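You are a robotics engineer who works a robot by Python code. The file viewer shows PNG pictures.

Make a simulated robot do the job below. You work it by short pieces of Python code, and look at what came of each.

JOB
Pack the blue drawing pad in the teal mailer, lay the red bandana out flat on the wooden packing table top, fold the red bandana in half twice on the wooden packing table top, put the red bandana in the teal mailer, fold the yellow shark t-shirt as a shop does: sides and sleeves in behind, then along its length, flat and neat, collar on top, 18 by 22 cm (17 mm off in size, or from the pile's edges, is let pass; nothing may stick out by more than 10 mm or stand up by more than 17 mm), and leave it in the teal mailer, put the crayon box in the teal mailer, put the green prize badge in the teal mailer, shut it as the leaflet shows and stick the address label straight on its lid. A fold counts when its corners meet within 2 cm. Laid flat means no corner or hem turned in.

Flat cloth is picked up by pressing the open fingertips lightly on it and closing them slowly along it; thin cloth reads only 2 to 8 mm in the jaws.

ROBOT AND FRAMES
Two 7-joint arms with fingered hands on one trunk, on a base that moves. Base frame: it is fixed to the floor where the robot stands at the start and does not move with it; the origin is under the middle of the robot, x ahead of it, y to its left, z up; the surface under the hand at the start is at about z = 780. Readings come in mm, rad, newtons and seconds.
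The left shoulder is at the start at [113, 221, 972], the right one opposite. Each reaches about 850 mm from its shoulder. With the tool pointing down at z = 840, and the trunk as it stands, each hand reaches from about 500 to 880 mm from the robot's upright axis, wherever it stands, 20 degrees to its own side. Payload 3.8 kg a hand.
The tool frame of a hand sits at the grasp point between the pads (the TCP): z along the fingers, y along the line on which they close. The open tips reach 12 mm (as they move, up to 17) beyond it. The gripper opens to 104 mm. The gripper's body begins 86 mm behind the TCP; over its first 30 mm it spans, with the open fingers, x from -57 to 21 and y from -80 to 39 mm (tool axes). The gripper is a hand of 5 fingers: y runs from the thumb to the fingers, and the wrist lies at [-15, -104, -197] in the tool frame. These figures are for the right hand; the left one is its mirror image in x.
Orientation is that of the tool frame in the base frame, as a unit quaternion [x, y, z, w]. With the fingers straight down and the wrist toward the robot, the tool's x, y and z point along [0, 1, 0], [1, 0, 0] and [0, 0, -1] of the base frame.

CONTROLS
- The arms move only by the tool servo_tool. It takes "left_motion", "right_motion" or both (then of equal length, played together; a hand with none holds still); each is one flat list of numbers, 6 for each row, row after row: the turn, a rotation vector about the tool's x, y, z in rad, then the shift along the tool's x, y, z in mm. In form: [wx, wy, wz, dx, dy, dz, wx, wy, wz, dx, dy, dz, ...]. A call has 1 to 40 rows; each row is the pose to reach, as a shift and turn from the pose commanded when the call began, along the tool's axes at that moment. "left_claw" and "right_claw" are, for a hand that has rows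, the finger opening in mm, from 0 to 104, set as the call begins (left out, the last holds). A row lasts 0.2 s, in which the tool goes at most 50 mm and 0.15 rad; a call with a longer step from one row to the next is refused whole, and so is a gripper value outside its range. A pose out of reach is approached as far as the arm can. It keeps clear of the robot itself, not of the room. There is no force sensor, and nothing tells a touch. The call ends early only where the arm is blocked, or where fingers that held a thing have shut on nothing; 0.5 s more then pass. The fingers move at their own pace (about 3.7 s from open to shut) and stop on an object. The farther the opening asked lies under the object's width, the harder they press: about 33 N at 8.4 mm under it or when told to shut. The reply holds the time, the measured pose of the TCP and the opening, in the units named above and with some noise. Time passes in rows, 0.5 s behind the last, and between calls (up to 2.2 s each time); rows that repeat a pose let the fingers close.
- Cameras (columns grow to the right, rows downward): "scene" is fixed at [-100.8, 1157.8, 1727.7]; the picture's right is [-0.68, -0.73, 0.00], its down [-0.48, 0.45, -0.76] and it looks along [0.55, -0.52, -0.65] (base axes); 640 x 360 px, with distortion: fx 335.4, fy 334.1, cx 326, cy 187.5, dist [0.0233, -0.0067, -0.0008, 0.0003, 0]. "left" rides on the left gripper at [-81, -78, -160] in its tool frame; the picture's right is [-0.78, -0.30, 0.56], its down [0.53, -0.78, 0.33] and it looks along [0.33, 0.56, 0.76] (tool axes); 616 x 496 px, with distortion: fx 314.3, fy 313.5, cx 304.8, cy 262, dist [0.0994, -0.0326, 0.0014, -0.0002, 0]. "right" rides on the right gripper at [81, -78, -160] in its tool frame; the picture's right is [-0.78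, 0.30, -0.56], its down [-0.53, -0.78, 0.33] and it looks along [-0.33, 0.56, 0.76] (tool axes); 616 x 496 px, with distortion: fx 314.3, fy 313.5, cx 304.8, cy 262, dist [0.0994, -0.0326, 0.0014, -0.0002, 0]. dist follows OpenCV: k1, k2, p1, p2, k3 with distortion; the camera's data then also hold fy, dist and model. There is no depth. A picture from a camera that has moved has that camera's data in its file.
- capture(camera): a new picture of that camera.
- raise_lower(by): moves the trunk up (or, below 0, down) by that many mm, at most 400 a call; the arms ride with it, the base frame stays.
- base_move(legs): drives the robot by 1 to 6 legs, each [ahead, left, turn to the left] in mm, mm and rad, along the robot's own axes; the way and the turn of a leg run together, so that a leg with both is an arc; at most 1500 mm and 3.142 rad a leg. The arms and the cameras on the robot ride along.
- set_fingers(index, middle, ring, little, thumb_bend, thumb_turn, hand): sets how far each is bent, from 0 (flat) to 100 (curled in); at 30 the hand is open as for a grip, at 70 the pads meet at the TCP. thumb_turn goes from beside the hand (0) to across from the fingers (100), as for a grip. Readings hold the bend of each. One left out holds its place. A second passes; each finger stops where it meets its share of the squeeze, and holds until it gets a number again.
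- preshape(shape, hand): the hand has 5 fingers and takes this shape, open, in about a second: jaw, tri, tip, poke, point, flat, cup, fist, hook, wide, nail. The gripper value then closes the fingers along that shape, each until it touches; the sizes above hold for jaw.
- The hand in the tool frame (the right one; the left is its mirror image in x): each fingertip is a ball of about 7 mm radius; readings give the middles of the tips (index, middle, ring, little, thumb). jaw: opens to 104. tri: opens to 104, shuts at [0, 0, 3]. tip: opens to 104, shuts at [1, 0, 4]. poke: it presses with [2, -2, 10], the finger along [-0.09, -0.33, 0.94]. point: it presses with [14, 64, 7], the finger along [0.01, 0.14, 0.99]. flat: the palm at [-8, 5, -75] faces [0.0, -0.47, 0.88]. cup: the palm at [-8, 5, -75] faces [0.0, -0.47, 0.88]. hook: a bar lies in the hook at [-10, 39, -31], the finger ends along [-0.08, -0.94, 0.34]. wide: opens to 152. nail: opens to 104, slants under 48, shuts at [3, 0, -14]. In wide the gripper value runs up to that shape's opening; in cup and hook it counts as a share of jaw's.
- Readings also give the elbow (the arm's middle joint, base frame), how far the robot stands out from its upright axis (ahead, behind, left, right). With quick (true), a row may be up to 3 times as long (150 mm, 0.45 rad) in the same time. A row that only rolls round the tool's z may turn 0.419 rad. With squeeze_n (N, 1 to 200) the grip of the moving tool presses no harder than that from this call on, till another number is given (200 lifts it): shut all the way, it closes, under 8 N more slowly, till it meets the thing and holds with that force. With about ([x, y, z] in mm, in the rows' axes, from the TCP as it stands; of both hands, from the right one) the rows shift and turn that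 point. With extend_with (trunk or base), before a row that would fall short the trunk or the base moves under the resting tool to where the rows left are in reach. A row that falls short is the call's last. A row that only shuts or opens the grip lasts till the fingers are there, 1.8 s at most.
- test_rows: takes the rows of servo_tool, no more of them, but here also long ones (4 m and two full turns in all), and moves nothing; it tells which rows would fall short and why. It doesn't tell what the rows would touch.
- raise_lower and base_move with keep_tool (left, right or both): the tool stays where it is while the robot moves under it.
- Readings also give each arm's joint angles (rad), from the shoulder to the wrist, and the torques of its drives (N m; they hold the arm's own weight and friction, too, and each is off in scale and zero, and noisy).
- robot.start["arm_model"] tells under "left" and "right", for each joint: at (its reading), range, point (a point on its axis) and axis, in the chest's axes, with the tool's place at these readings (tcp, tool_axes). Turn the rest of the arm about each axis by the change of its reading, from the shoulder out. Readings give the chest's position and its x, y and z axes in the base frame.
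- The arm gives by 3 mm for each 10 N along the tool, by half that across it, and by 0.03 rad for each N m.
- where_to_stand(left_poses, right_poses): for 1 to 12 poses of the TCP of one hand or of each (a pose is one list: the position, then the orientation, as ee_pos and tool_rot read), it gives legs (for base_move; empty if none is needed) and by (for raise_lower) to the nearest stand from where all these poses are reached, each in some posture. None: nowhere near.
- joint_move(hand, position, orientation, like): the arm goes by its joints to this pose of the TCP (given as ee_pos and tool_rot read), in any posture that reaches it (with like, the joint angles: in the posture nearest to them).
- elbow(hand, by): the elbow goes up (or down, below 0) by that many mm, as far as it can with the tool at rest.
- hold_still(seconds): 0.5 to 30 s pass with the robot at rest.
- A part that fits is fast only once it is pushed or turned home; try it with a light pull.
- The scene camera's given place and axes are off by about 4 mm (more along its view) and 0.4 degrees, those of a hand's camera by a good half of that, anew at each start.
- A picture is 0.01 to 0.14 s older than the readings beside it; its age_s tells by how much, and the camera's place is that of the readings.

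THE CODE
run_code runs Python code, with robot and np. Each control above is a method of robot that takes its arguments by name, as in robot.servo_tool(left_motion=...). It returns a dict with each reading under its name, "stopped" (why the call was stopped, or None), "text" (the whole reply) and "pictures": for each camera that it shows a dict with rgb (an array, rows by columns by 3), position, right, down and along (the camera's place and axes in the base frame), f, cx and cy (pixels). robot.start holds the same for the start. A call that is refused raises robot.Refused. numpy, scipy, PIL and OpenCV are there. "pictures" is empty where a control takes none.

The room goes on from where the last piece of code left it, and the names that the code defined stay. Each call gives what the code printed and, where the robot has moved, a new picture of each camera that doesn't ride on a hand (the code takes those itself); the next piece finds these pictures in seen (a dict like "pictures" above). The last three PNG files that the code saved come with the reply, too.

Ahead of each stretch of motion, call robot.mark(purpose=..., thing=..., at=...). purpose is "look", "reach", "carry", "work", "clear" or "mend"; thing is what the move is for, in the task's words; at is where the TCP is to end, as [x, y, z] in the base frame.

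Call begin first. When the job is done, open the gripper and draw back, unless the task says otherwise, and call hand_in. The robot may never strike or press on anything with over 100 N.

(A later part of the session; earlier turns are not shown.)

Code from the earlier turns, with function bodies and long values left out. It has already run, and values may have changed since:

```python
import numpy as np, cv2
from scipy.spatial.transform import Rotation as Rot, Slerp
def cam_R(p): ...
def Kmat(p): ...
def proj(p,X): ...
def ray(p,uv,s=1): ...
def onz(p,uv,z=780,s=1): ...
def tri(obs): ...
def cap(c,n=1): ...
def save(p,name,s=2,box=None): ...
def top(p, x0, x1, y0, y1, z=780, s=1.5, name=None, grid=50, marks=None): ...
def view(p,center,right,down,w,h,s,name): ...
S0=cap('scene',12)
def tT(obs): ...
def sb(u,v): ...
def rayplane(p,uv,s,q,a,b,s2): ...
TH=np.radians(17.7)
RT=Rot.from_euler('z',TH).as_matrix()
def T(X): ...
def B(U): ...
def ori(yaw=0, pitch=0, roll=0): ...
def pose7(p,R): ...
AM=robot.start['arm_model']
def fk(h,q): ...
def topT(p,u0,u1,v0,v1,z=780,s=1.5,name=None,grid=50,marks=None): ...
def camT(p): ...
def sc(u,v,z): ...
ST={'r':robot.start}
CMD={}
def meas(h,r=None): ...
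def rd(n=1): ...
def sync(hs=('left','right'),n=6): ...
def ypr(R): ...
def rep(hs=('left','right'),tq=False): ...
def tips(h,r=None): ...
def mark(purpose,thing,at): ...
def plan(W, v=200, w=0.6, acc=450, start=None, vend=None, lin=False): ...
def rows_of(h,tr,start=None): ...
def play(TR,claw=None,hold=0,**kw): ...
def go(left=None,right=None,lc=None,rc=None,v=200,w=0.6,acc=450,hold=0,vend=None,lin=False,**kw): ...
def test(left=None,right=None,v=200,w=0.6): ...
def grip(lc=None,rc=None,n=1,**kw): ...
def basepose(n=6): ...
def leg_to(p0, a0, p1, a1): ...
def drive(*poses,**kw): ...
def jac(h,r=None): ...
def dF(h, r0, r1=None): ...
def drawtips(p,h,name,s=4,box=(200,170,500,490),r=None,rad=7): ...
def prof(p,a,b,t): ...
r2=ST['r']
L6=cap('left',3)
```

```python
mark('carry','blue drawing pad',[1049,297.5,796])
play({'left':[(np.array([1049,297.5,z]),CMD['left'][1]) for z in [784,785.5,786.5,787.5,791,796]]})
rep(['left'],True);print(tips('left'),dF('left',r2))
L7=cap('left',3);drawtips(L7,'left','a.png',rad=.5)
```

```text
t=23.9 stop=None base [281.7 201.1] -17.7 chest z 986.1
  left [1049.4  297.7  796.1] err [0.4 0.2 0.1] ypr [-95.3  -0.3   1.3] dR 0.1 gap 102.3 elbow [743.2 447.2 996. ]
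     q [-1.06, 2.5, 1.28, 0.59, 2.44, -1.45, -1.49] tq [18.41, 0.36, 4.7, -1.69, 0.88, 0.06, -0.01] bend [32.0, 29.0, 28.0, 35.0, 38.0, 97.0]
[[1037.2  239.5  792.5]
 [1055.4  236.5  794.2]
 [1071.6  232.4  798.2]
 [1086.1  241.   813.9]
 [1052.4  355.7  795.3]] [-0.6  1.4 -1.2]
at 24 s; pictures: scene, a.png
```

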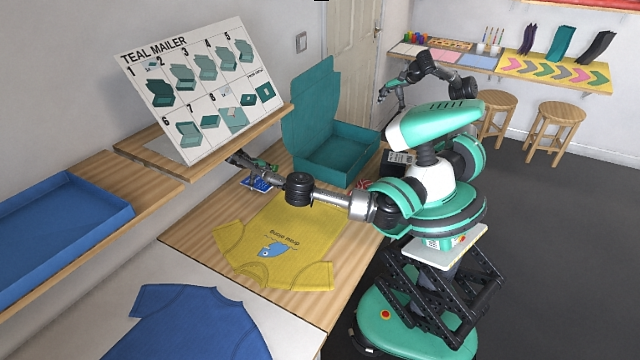

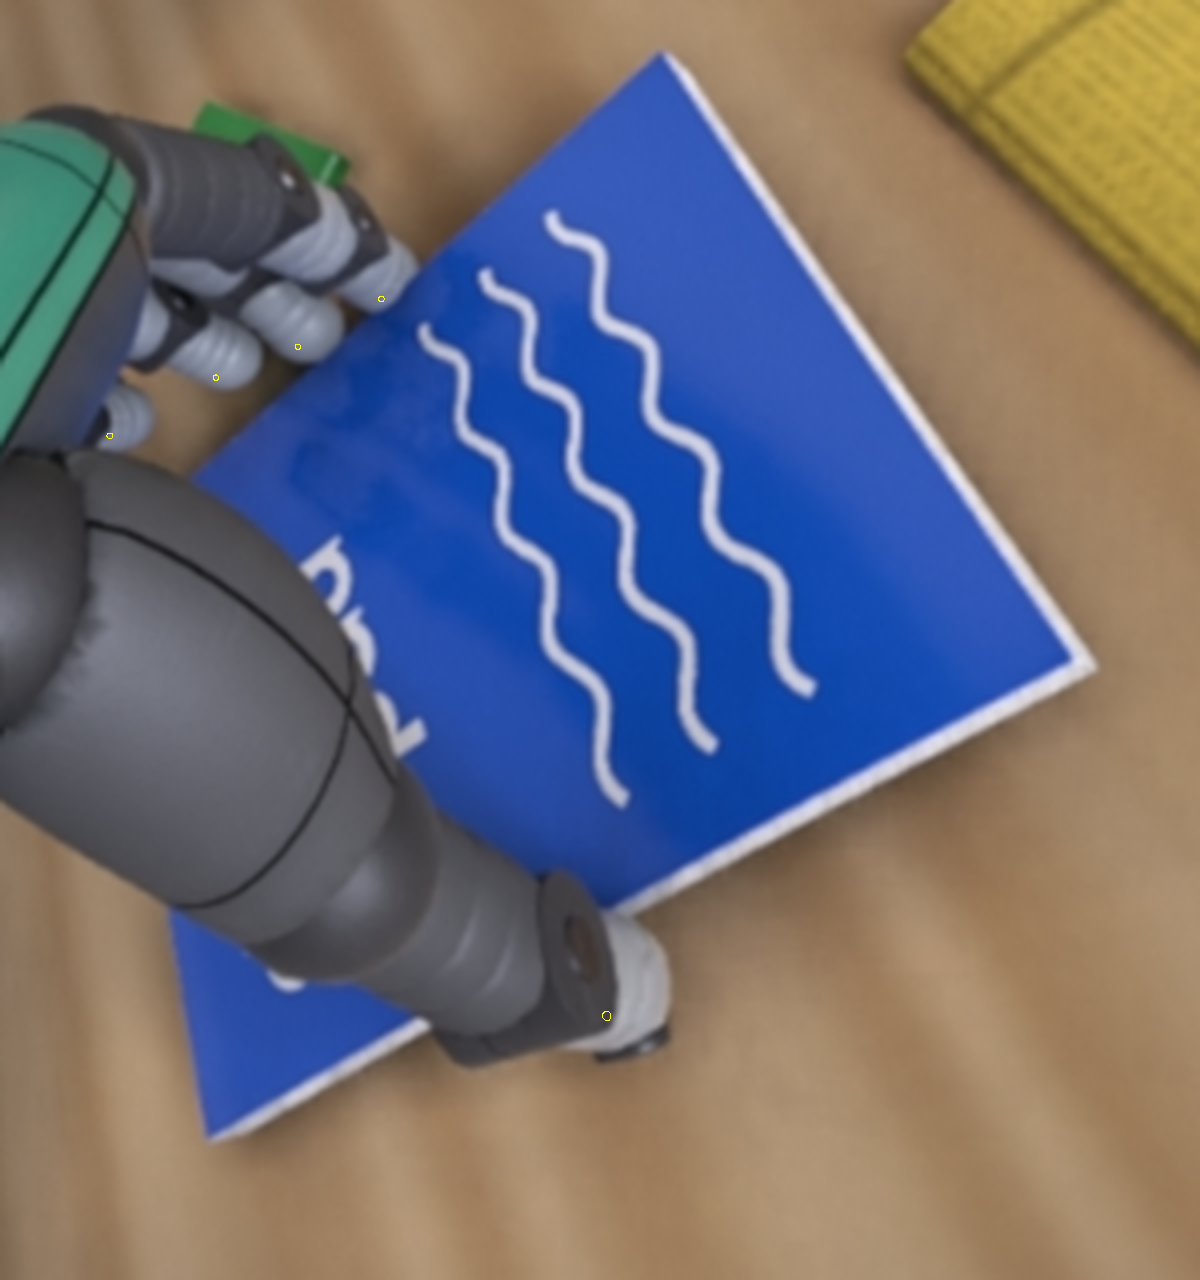

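```python
mark('carry','blue drawing pad',[995,300,793])
test(left=[([995,300,793],ori(-95.3,-0.3,-20))])
go(left=[([995,300,793],ori(-95.3,-0.3,-20))],v=50,w=0.25,acc=150)
rep(['left'],True);print(tips('left'))
L7=cap('left',3);drawtips(L7,'left','a.png',rad=.5)
```

```text
6 rows: left hand would fall short: row 4, 5, 6 (row 4: joint 1, 2 at its end (1 is at the shoulder); short by 12.0 mm and 0.087 rad; the last pose is in reach with the trunk moved by -50.0 mm; with extend_with the robot looks for a place from which the rows are in reach)
left fingertips at the last pose, as now bent (base frame): [[862.0, 529.0, 794.0], [879.0, 531.0, 787.0], [896.0, 533.0, 785.0], [912.0, 546.0, 795.0], [842.0, 645.0, 793.0]]
!! None ['left'] clock: 25.7
left_ee_pos: [877.6, 594.1, 794.2]
left_tool_rot: [0.99, 0.108, -0.093, 0.008]
left_finger_gap: 102.3
left_shape: fingers
left_bend: [32.0, 29.0, 28.0, 35.0, 38.0, 97.0]
left_fingertips: [[-6.9, 59.1, 3.1], [11.6, 60.4, 1.8], [28.2, 63.0, -1.8], [42.2, 53.0, -17.1], [-2.4, -58.0, 1.1]]
left_joint angles: [-1.161, 2.564, 1.527, 0.449, 2.262, -1.679, -1.377]
left_joint torques: [19.03, -0.02, 3.49, -0.18, 0.88, -0.1, 0.01]
left_elbow: [584.1, 634.0, 980.0]
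left hand out of reach, appro
t=25.7 stop=None base [281.7 201.1] -17.7 chest z 986.1
  left [1016.7  299.2  794.2] err [0. 0. 0.] ypr [-95.2  -0.2 -10.7] dR 0.0 gap 102.3 elbow [749.2 426.4 980. ]
     q [-1.16, 2.56, 1.53, 0.45, 2.26, -1.68, -1.38] tq [19.03, -0.02, 3.49, -0.18, 0.88, -0.1, 0.01] bend [32.0, 29.0, 28.0, 35.0, 38.0, 97.0]
[[1003.9  241.   792.2]
 [1022.2  238.   790. ]
 [1038.8  233.9  790.5]
 [1056.3  242.2  802.9]
 [1019.5  357.1  793.8]]
at 26 s; pictures: scene, a.png
```

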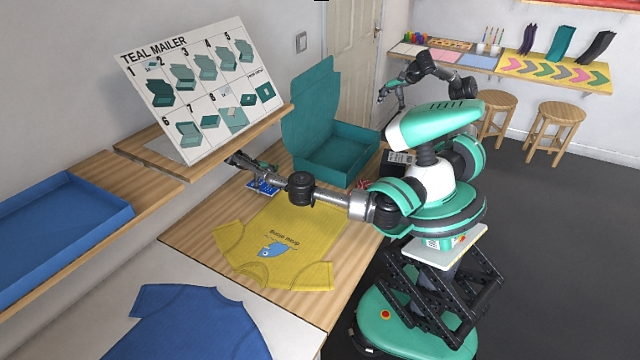

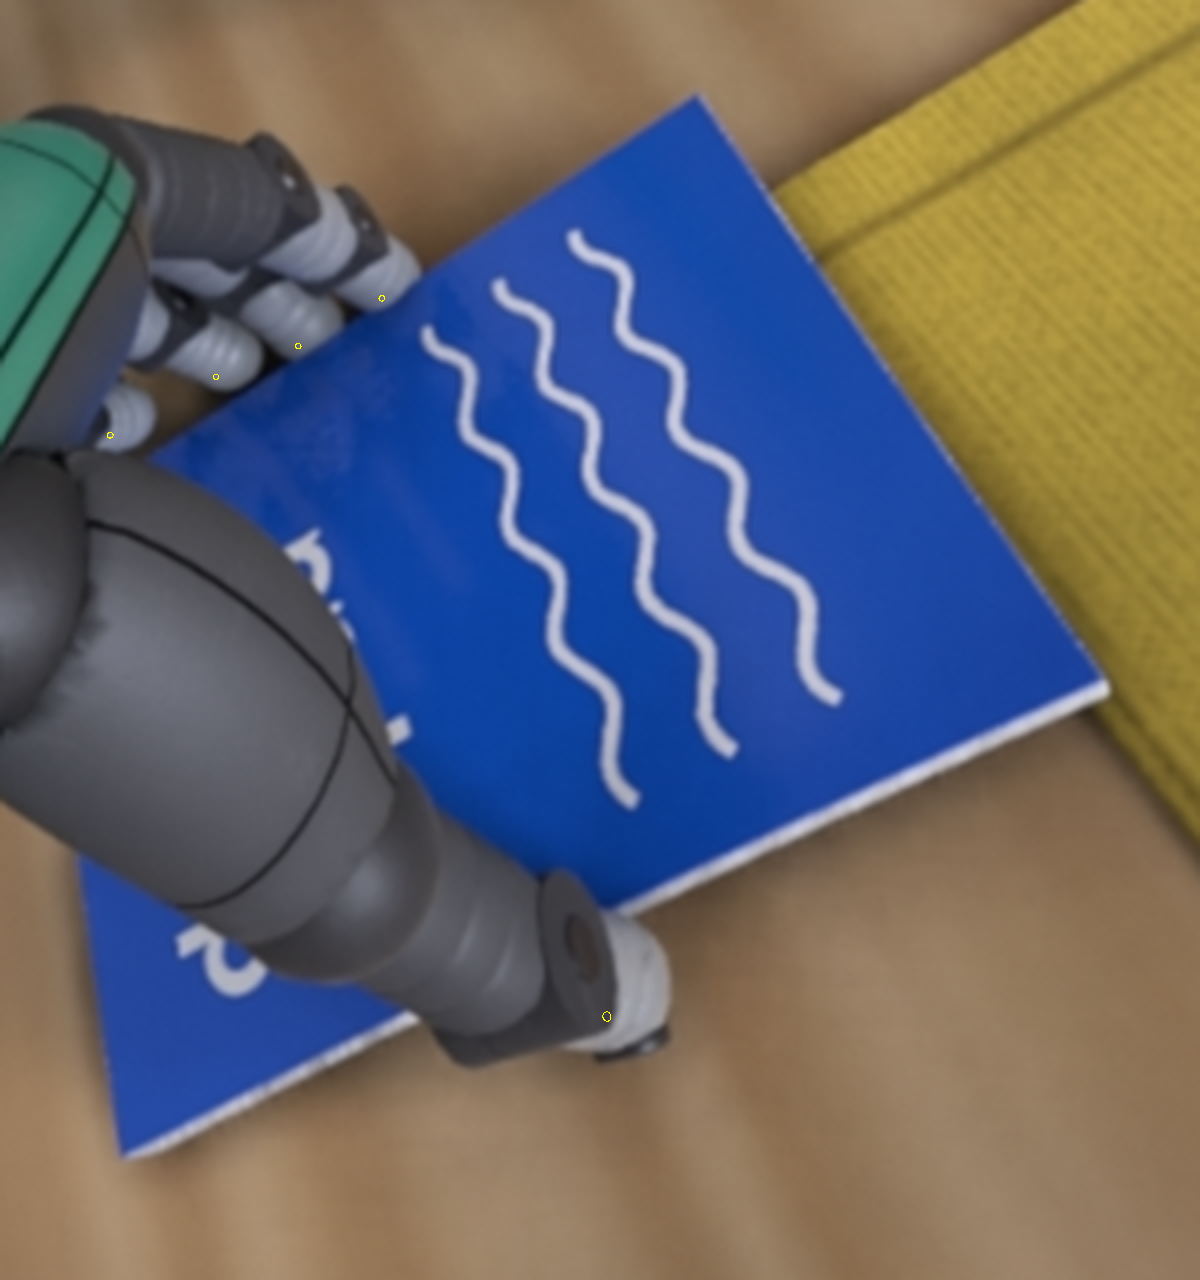

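```python
lib5=r'''
from scipy.optimize import least_squares
def chestT(r=None,base=None,dz=0):
    r=r or ST['r'];c=T(r['chest position']);C=RT.T@np.array(r['chest axes']).T
    if base is not None:
        b=r['robot x, y, heading'];p0=T([b[0],b[1],0]);a0=b[2]-TH
        Rz=Rot.from_euler('z',np.radians(base[2])-a0).as_matrix()
        c=np.array([base[0],base[1],0])+Rz@(c-p0);C=Rz@C
    return c+[0,0,dz],C
def ik(h,p,R,q0=None,ch=None,mg=0.03,wq=1.0,elb=None):
    c,C=ch or chestT();q0=np.array(ST['r'][h+'_joint angles'] if q0 is None else q0,float)
    rg=np.array(AM[h]['range']);lo=rg[:,0]+mg;hi=rg[:,1]-mg
    pc=C.T@(np.array(p,float)-c);Rc=C.T@R
    def f(q):
        pp,RR,pts,_=fk(h,q)
        e=[] if elb is None else [0.02*((c+C@pts[3])[2]-elb)]
        return np.r_[pp-pc,300*Rot.from_matrix(RR@Rc.T).as_rotvec(),wq*(q-q0),e]
    s=least_squares(f,np.clip(q0,lo+1e-4,hi-1e-4),bounds=(lo,hi),max_nfev=60)
    pp,RR,pts,_=fk(h,s.x);e=f(s.x)
    return s.x,float(np.linalg.norm(e[:6])),c+C@pts[3]
def ikpath(h,wps,q0=None,ch=None,show=True,start=None):
    TR=plan({h:wps},v=250,w=1.0,acc=3000,start=start)[h];q=q0;worst=0;el=[]
    for p,R in TR:
        q,e,E=ik(h,p,R,q,ch);worst=max(worst,e);el.append(E)
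    el=np.array(el)
    if show: print(h,'worst %.1f'%worst,'q',np.round(q,2).tolist(),'elbow',el[-1],'min elbow z %.0f'%el[:,2].min())
    return q,worst
def ok(left=None,right=None,show=True):
    W={h:x for h,x in [('left',left),('right',right)] if x is not None}
    TR=plan(W,200,0.6);n=len(next(iter(TR.values())))
    idx=np.unique(np.linspace(0,n-1,min(n,40)).round().astype(int))
    t=robot.test_rows(**{h+'_motion':rows_of(h,[TR[h][i] for i in idx]) for h in TR})['text']
    g=t.startswith('every row is in reach')
    if show and not g: print(n,'rows:',t.split('fingertips at')[0])
    return g
'''
open('lib5.py','w').write(lib5); exec(lib5)
for tgt in [[985,315,792],[975,320,792],[965,325,792],[975,335,792]]:
    print(tgt,ok(left=[(tgt,ori(-95.3,-0.3,-18))]));ikpath('left',[(tgt,ori(-95.3,-0.3,-18))])
```

```text
[985, 315, 792] True
left worst 0.0 q [-1.12, 2.47, 1.36, 0.58, 2.42, -1.71, -1.31] elbow [743.1 452.7 984.1] min elbow z 984
[975, 320, 792] True
left worst 0.0 q [-1.12, 2.39, 1.39, 0.72, 2.4, -1.68, -1.26] elbow [736.  475.7 985. ] min elbow z 985
[965, 325, 792] True
left worst 0.0 q [-1.11, 2.32, 1.4, 0.83, 2.38, -1.65, -1.23] elbow [728.7 494.  985.1] min elbow z 985
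[975, 335, 792] True
left worst 0.0 q [-1.12, 2.37, 1.39, 0.71, 2.39, -1.7, -1.29] elbow [734.2 480.4 984.7] min elbow z 985
at 26 s; pictures: scene
```

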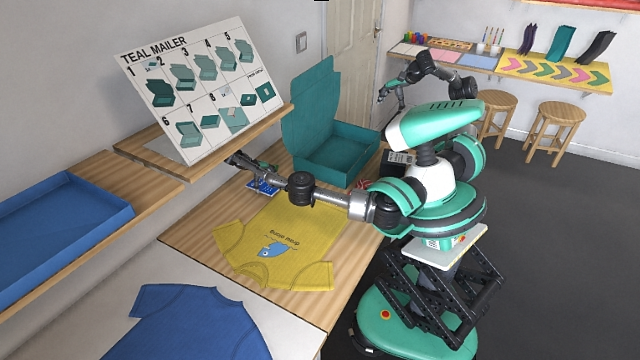

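```python
W=[([984,306,792],ori(-95.3,-0.3,-17.5))]
mark('carry','blue drawing pad',W[0][0])
if ok(left=W):
    go(left=W,v=50,w=0.25,acc=150)
    rep(['left'],True);print(tips('left'))
    ST['r']=robot.set_fingers(middle=40,ring=40,hand='left')
    rep(['left'],True);print(tips('left'))
L7=cap('left',3);drawtips(L7,'left','a.png',rad=.5)
```

```text
t=27.4 stop=None base [281.7 201.1] -17.7 chest z 986.1
  left [983.7 306.  791.8] err [-0.3  0.  -0.2] ypr [-95.1  -0.3 -17.2] dR 0.3 gap 102.3 elbow [741.1 460.5 977.2]
     q [-1.17, 2.44, 1.52, 0.65, 2.3, -1.7, -1.25] tq [18.21, -0.59, 4.86, -0.45, 0.89, -0.08, -0.01] bend [32.0, 29.0, 28.0, 35.0, 38.0, 97.0]
[[ 970.9  247.8  790.6]
 [ 988.7  244.9  786.4]
 [1005.4  240.8  784.9]
 [1024.1  249.1  795.4]
 [ 986.4  364.   791.7]]
t=28.3 stop=None base [281.7 201.1] -17.7 chest z 986.1
  left [983.9 305.5 792.6] err [-0.1 -0.5  0.6] ypr [-95.2  -0.3 -17.2] dR 0.3 gap 102.2 elbow [741.1 460.5 977.2]
     q [-1.17, 2.45, 1.52, 0.65, 2.3, -1.7, -1.25] tq [17.04, -1.09, 4.57, -0.24, 0.67, -0.12, 0.02] bend [32.0, 31.0, 32.0, 35.0, 38.0, 97.0]
[[ 971.2  247.9  792.6]
 [ 987.7  247.   786.7]
 [1005.4  245.4  784.1]
 [1024.1  248.5  796.2]
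 [ 987.6  365.1  791.5]]
at 28 s; pictures: scene, a.png
```

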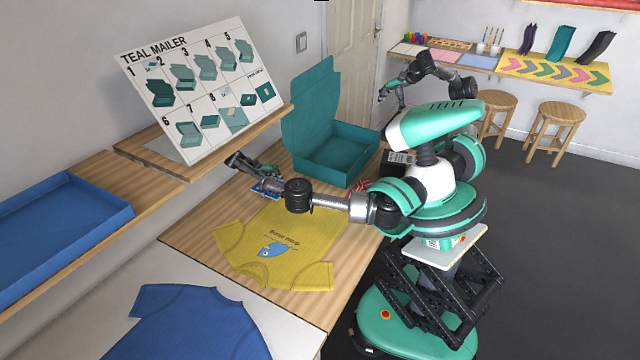

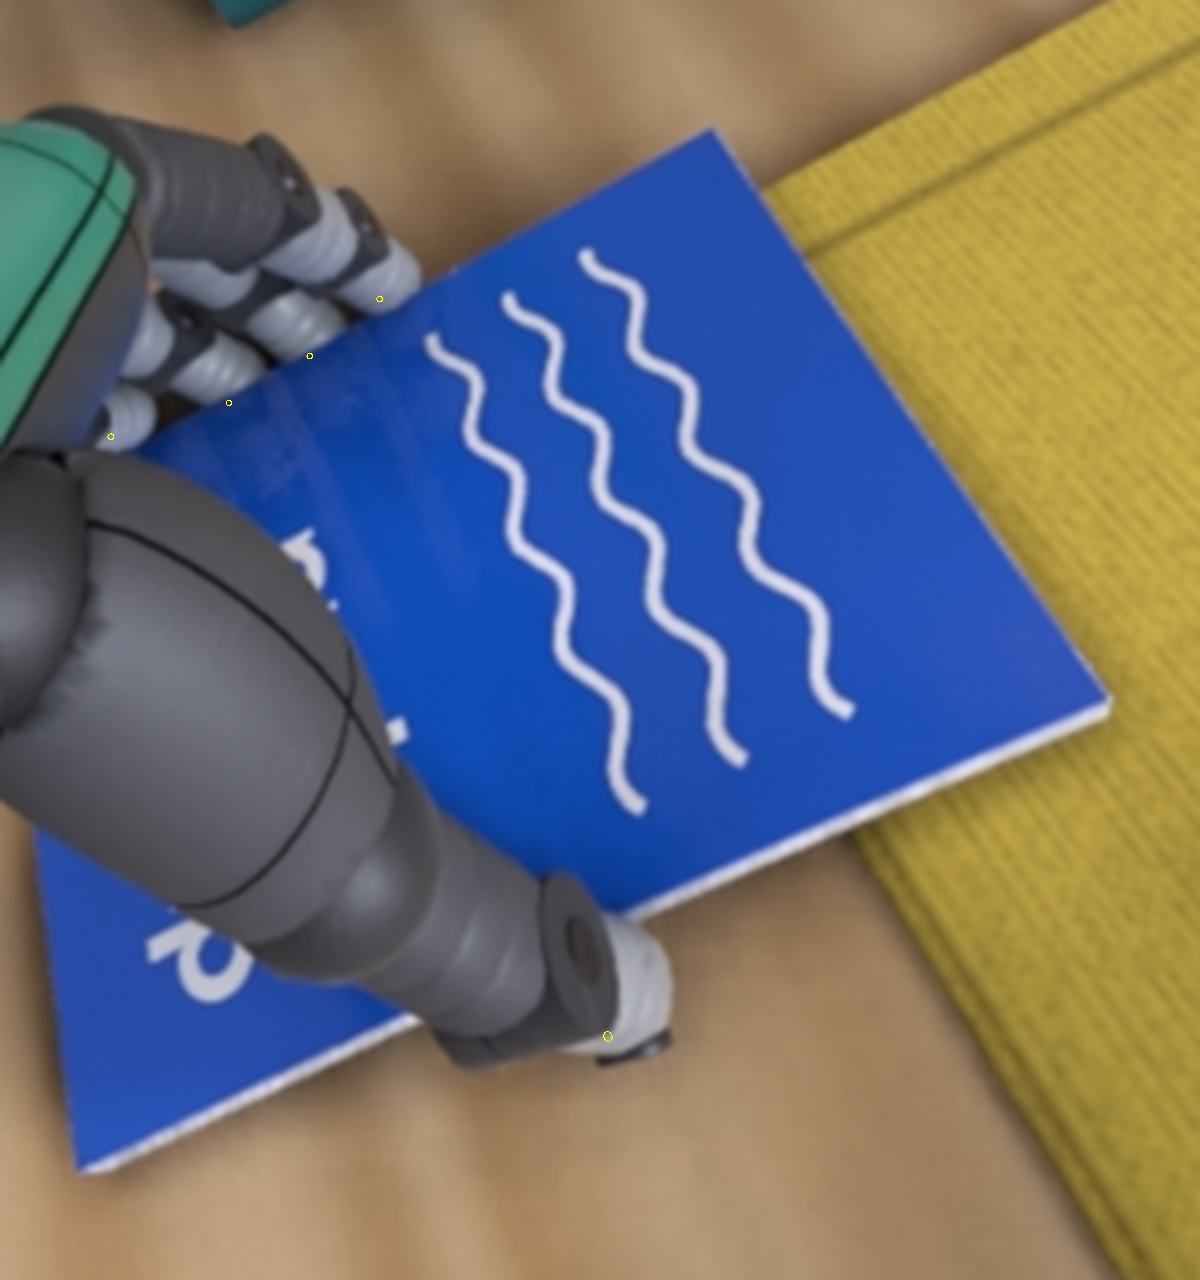

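```python
print('leg',T(onz(S0,(1172,768),0,3)))
W=[([975,308,812],ori(-95,-0.3,-15)),([880,310,830],ori(-94,-0.3,-8)),([795,290,872],ori(-93,-0.3,-4)),([782,215,902],ori(-91,-0.3,-4)),([803,90,902],ori(-90,-0.3,-6)),([812,54,870],ori(-90,-0.3,-9)),([812,54,797],ori(-90,-0.3,-11))]
print(ok(left=W));ikpath('left',W)
```

```text
leg [ 549.  -226.1    0. ]
True
left worst 0.0 q [-1.12, 2.44, 1.52, 1.67, 2.02, -1.01, -0.35] elbow [740.  462.2 989.3] min elbow z 987
at 28 s; pictures: scene
```

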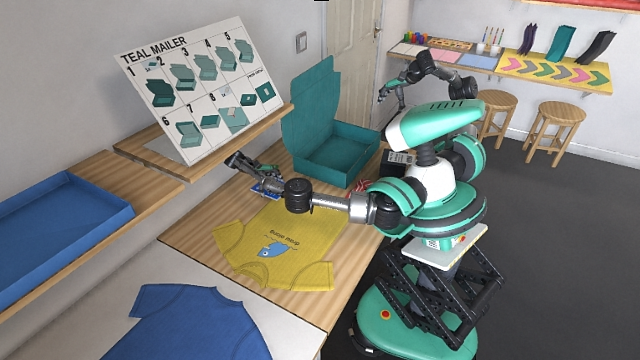

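```python
mark('carry','blue drawing pad',W[1][0])
go(left=W[:2],v=110,acc=200)
rep(['left'],True)
L7=cap('left',2);drawtips(L7,'left','a.png',rad=.5)
```

```text
t=30.4 stop=None base [281.7 201.1] -17.7 chest z 986.9
  left [879.5 310.2 829.6] err [-0.5  0.2 -0.4] ypr [-94.   -0.5  -8.3] dR 0.3 gap 102.3 elbow [ 656.3  592.5 1006.9]
     q [-0.86, 1.92, 1.3, 1.61, 2.29, -1.36, -0.97] tq [11.94, 2.87, 7.45, -1.04, 0.84, 0.44, -0.03] bend [32.0, 31.0, 32.0, 35.0, 38.0, 97.0]
at 30 s; pictures: scene, a.png
```

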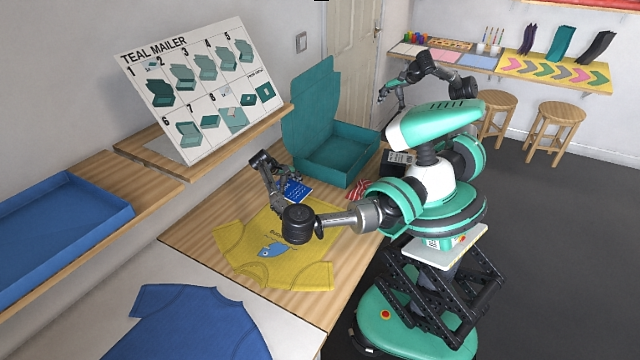

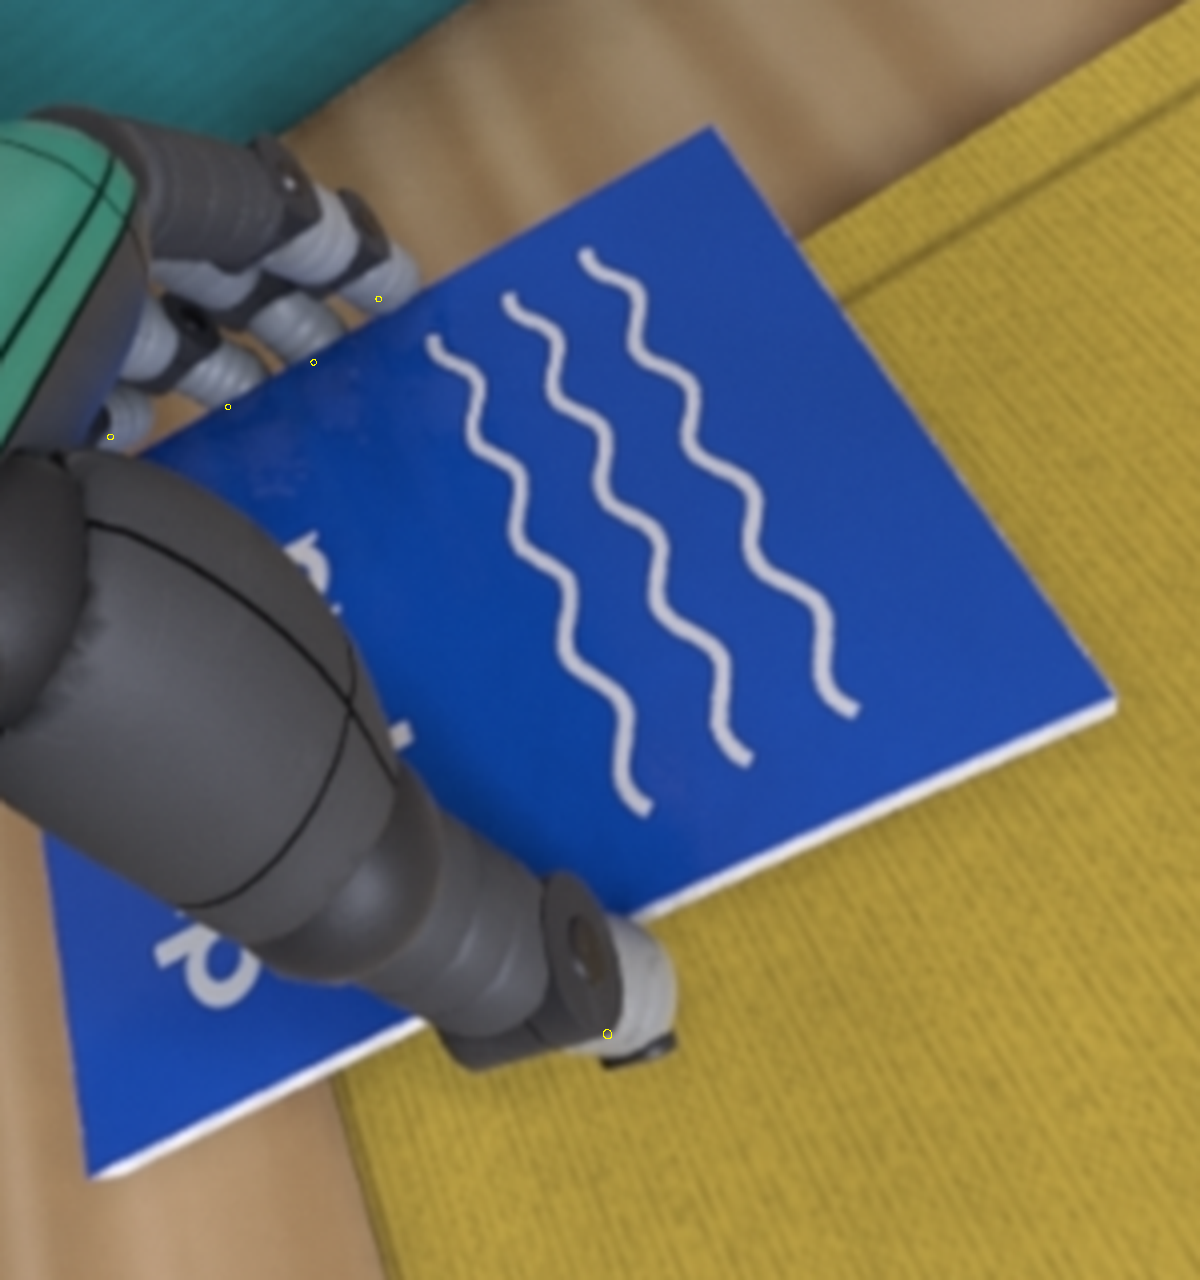

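```python
mark('carry','blue drawing pad',W[-1][0])
go(left=W[2:],v=150,acc=220,vend=(50,30))
rep(['left'],True);print(tips('left'))
L7=cap('left',2);save(L7,'a.png');save(cap('scene',4),'b.png',6,(250,90,420,220))
```

```text
t=35.4 stop=None base [281.7 201.1] -17.7 chest z 985.2
  left [811.3  54.5 797.2] err [-0.7  0.5  0.2] ypr [-90.1  -0.3 -10.6] dR 0.4 gap 102.3 elbow [ 735.7  460.1 1024.8]
     q [-0.94, 2.46, 1.3, 1.68, 2.18, -0.9, -0.42] tq [15.86, -0.73, 8.14, -1.53, 0.48, 0.63, 0.02] bend [32.0, 31.0, 32.0, 35.0, 38.0, 97.0]
[[803.9  -4.1 796.4]
 [820.6  -2.  792. ]
 [839.2  -2.8 791.6]
 [855.8   1.4 806. ]
 [809.8 114.2 795.9]]
at 35 s; pictures: scene, a.png, b.png
```

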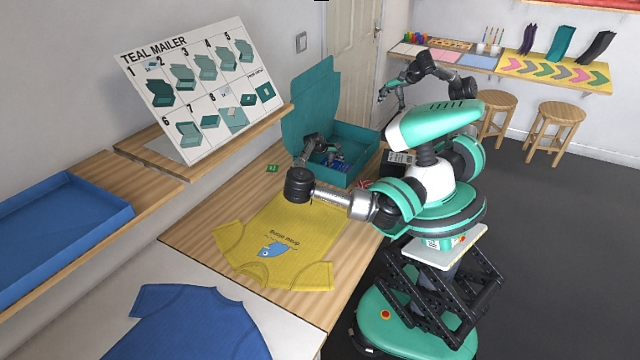

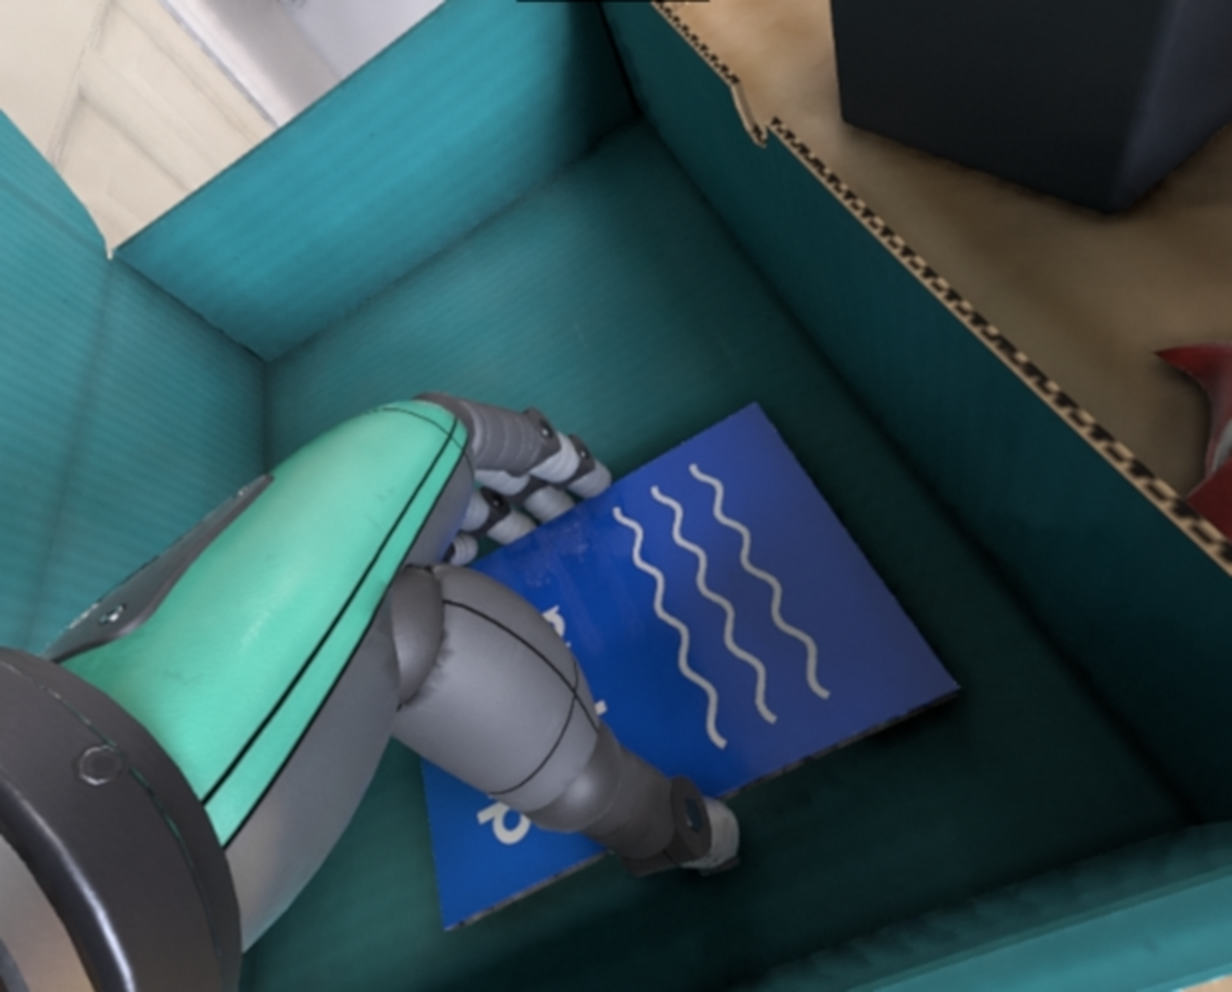

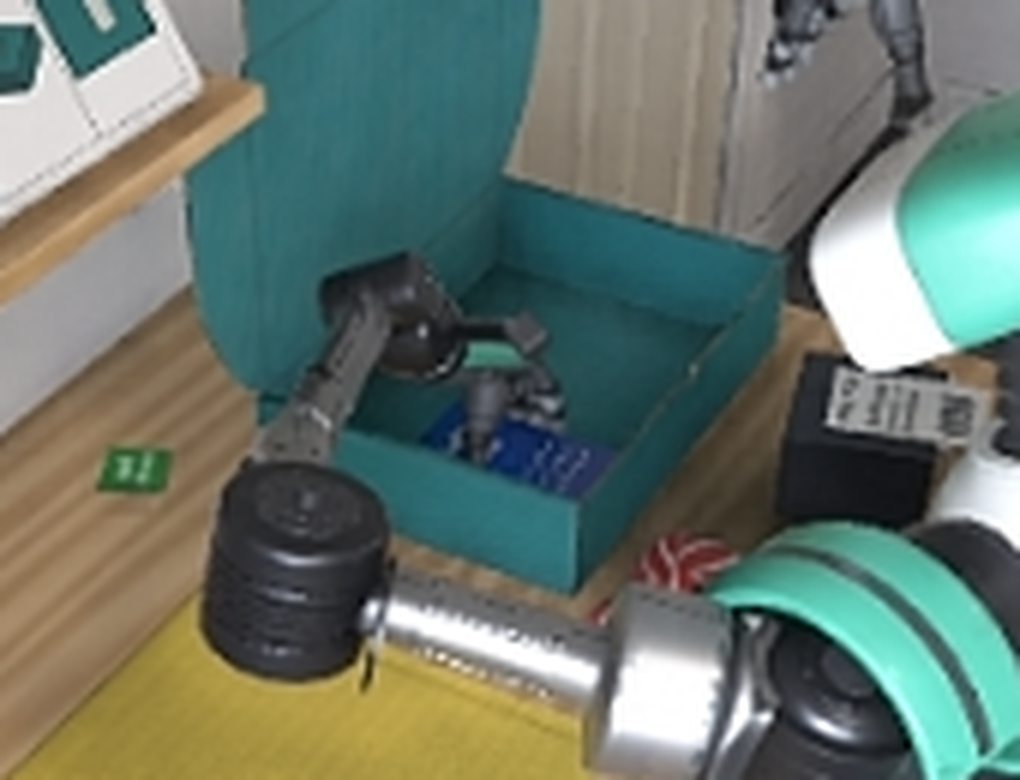

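```python
mark('carry','blue drawing pad',[812,59,793.5])
go(left=[([812,59,793.5],ori(-90,-0.3,-11.5))],v=30)
mark('clear','blue drawing pad',[775,70,925])
ST['r']=robot.set_fingers(index=26,middle=26,ring=26,little=26,hand='left')
rep(['left'],True)
Wl=[([812,55,815],None),([805,52,885],ori(-88,0,-5)),([770,70,925],ori(-65,0,0))]
if ok(left=Wl): go(left=Wl,v=180)
rep(['left'],True)
L7=cap('left',2);save(L7,'a.png');save(cap('scene',4),'b.png',6,(250,90,420,220))
```

```text
t=37.4 stop=None base [281.7 201.1] -17.7 chest z 985.2
  left [811.1  59.6 793.3] err [-0.9  0.6 -0.2] ypr [-90.1  -0.5 -11.3] dR 0.3 gap 105.8 elbow [ 735.8  463.2 1022.8]
     q [-0.95, 2.44, 1.3, 1.68, 2.19, -0.91, -0.43] tq [15.23, -0.47, 7.75, -1.24, 0.37, 0.64, 0.01] bend [29.0, 28.0, 27.0, 35.0, 37.0, 97.0]
t=39.5 stop=None base [281.7 201.1] -17.7 chest z 985.9
  left [769.4  69.7 924.6] err [-0.6 -0.3 -0.4] ypr [-65.    0.4  -0. ] dR 0.4 gap 105.4 elbow [ 679.9  495.8 1123.8]
     q [-0.43, 2.39, 1.21, 2.04, 1.88, -0.91, 0.43] tq [11.24, 0.77, 6.65, -4.16, -0.23, 0.66, -0.02] bend [28.0, 28.0, 27.0, 35.0, 37.0, 97.0]
at 39 s; pictures: scene, a.png, b.png
```

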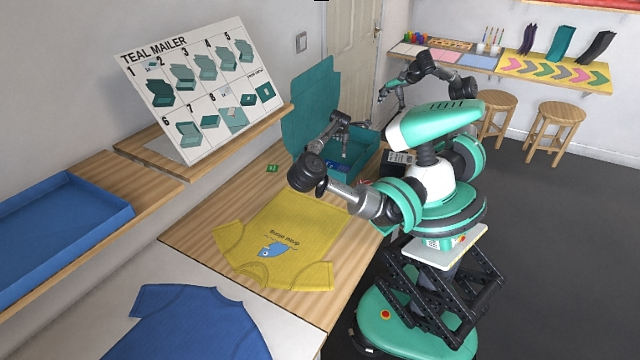

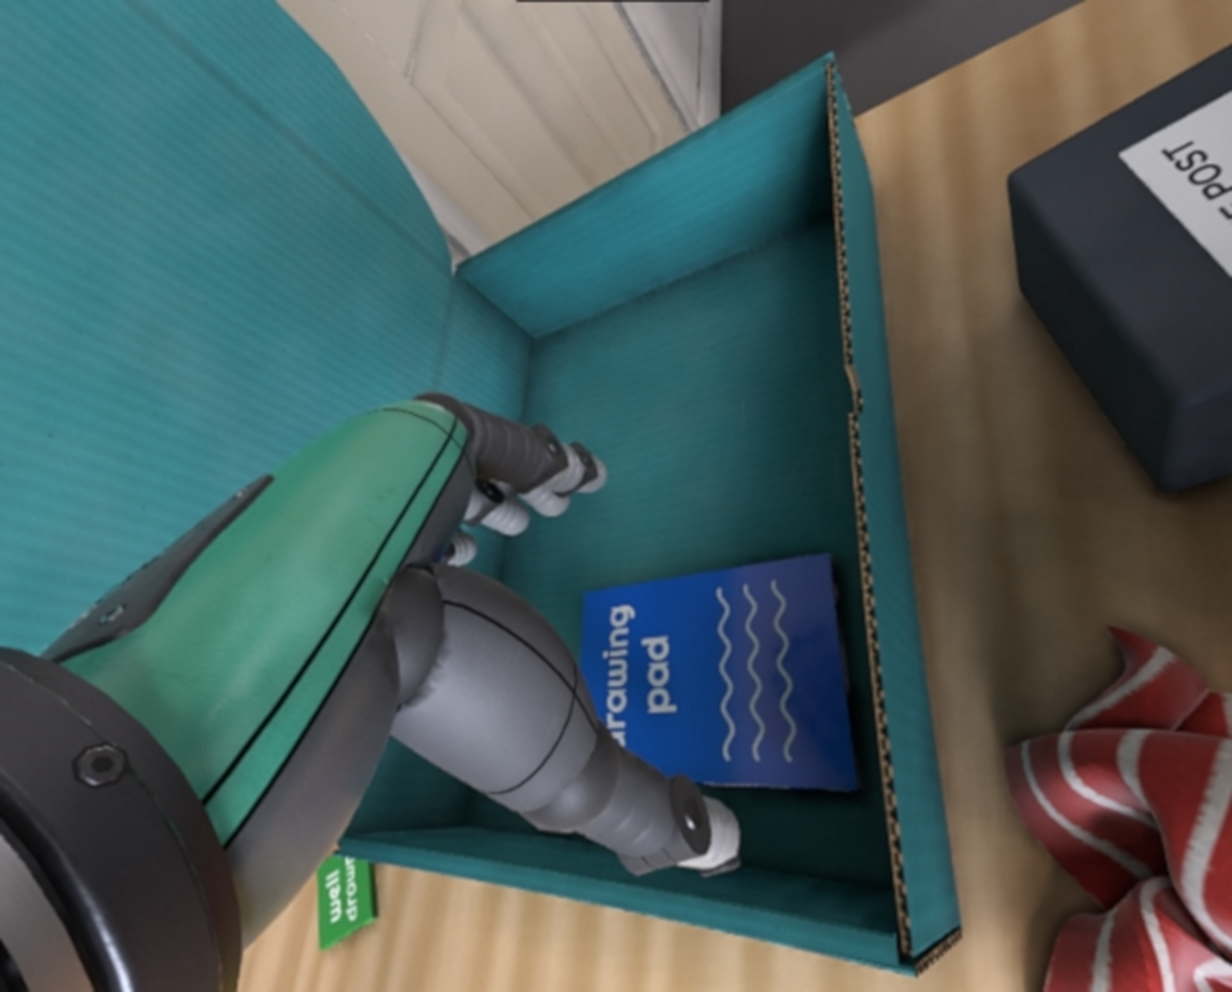

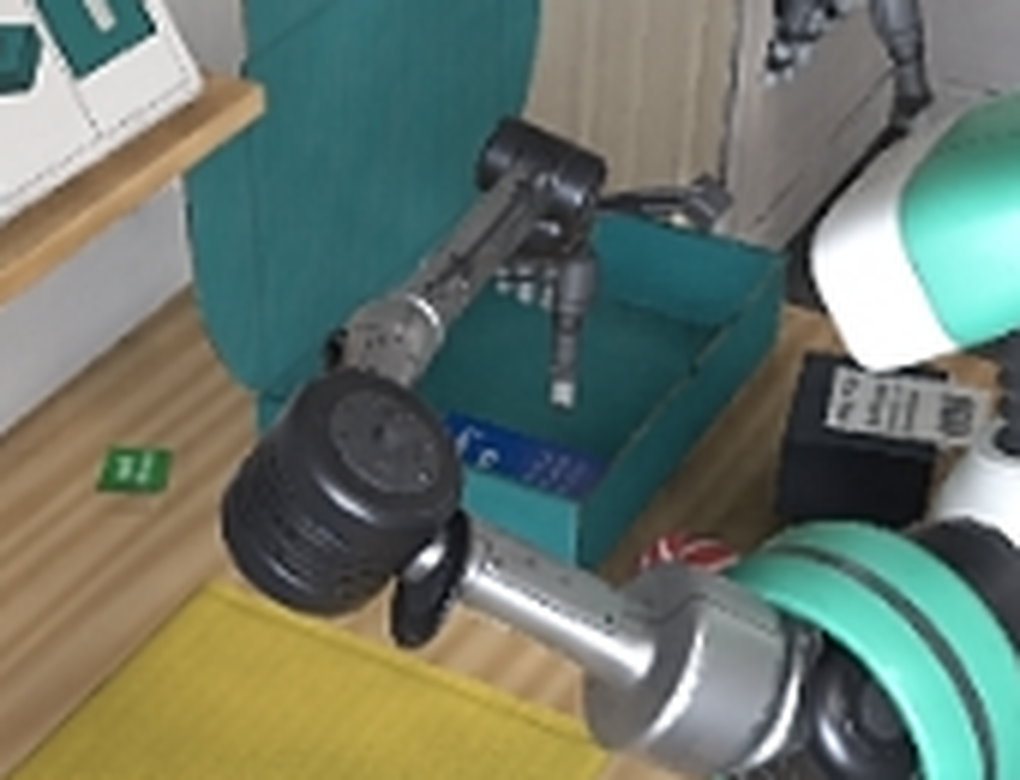

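```python
L8=L7
mark('reach','red bandana',[525,133,925])
drive((20,110,0));rep(tq=True)
L9=cap('left',5);R9=cap('right',5);S9=cap('scene',8)
save(L9,'a.png');save(R9,'b.png');save(S9,'c.png',5,(250,60,520,280))
```

```text
t=42.0 stop=None base [ 23.  111.9] -0.5 chest z 985.8
  left [526.2 132.5 924.5] err [0. 0. 0.] ypr [-47.4   0.    0.3] dR 0.0 gap 98.6 elbow [ 311.9  510.4 1125. ]
     q [-0.43, 2.39, 1.21, 2.03, 1.88, -0.91, 0.43] tq [11.62, 0.46, 6.36, -3.98, -0.24, 0.71, 0.01] bend [33.0, 28.0, 27.0, 35.0, 37.0, 98.0]
  right [ 422.9  -15.2 1108.9] err [0. 0. 0.] ypr [ 0.4 -0.3  0.1] dR 0.0 gap 103.7 elbow [ 287.  -307.7 1131.1]
     q [2.72, 0.83, -1.23, 1.98, -1.3, 1.92, -1.92] tq [7.63, -2.48, 4.57, -3.69, -0.64, -0.07, 0.06] bend [30.0, 30.0, 30.0, 30.0, 30.0, 97.0]
at 42 s; pictures: scene, a.png, b.png, c.png
```

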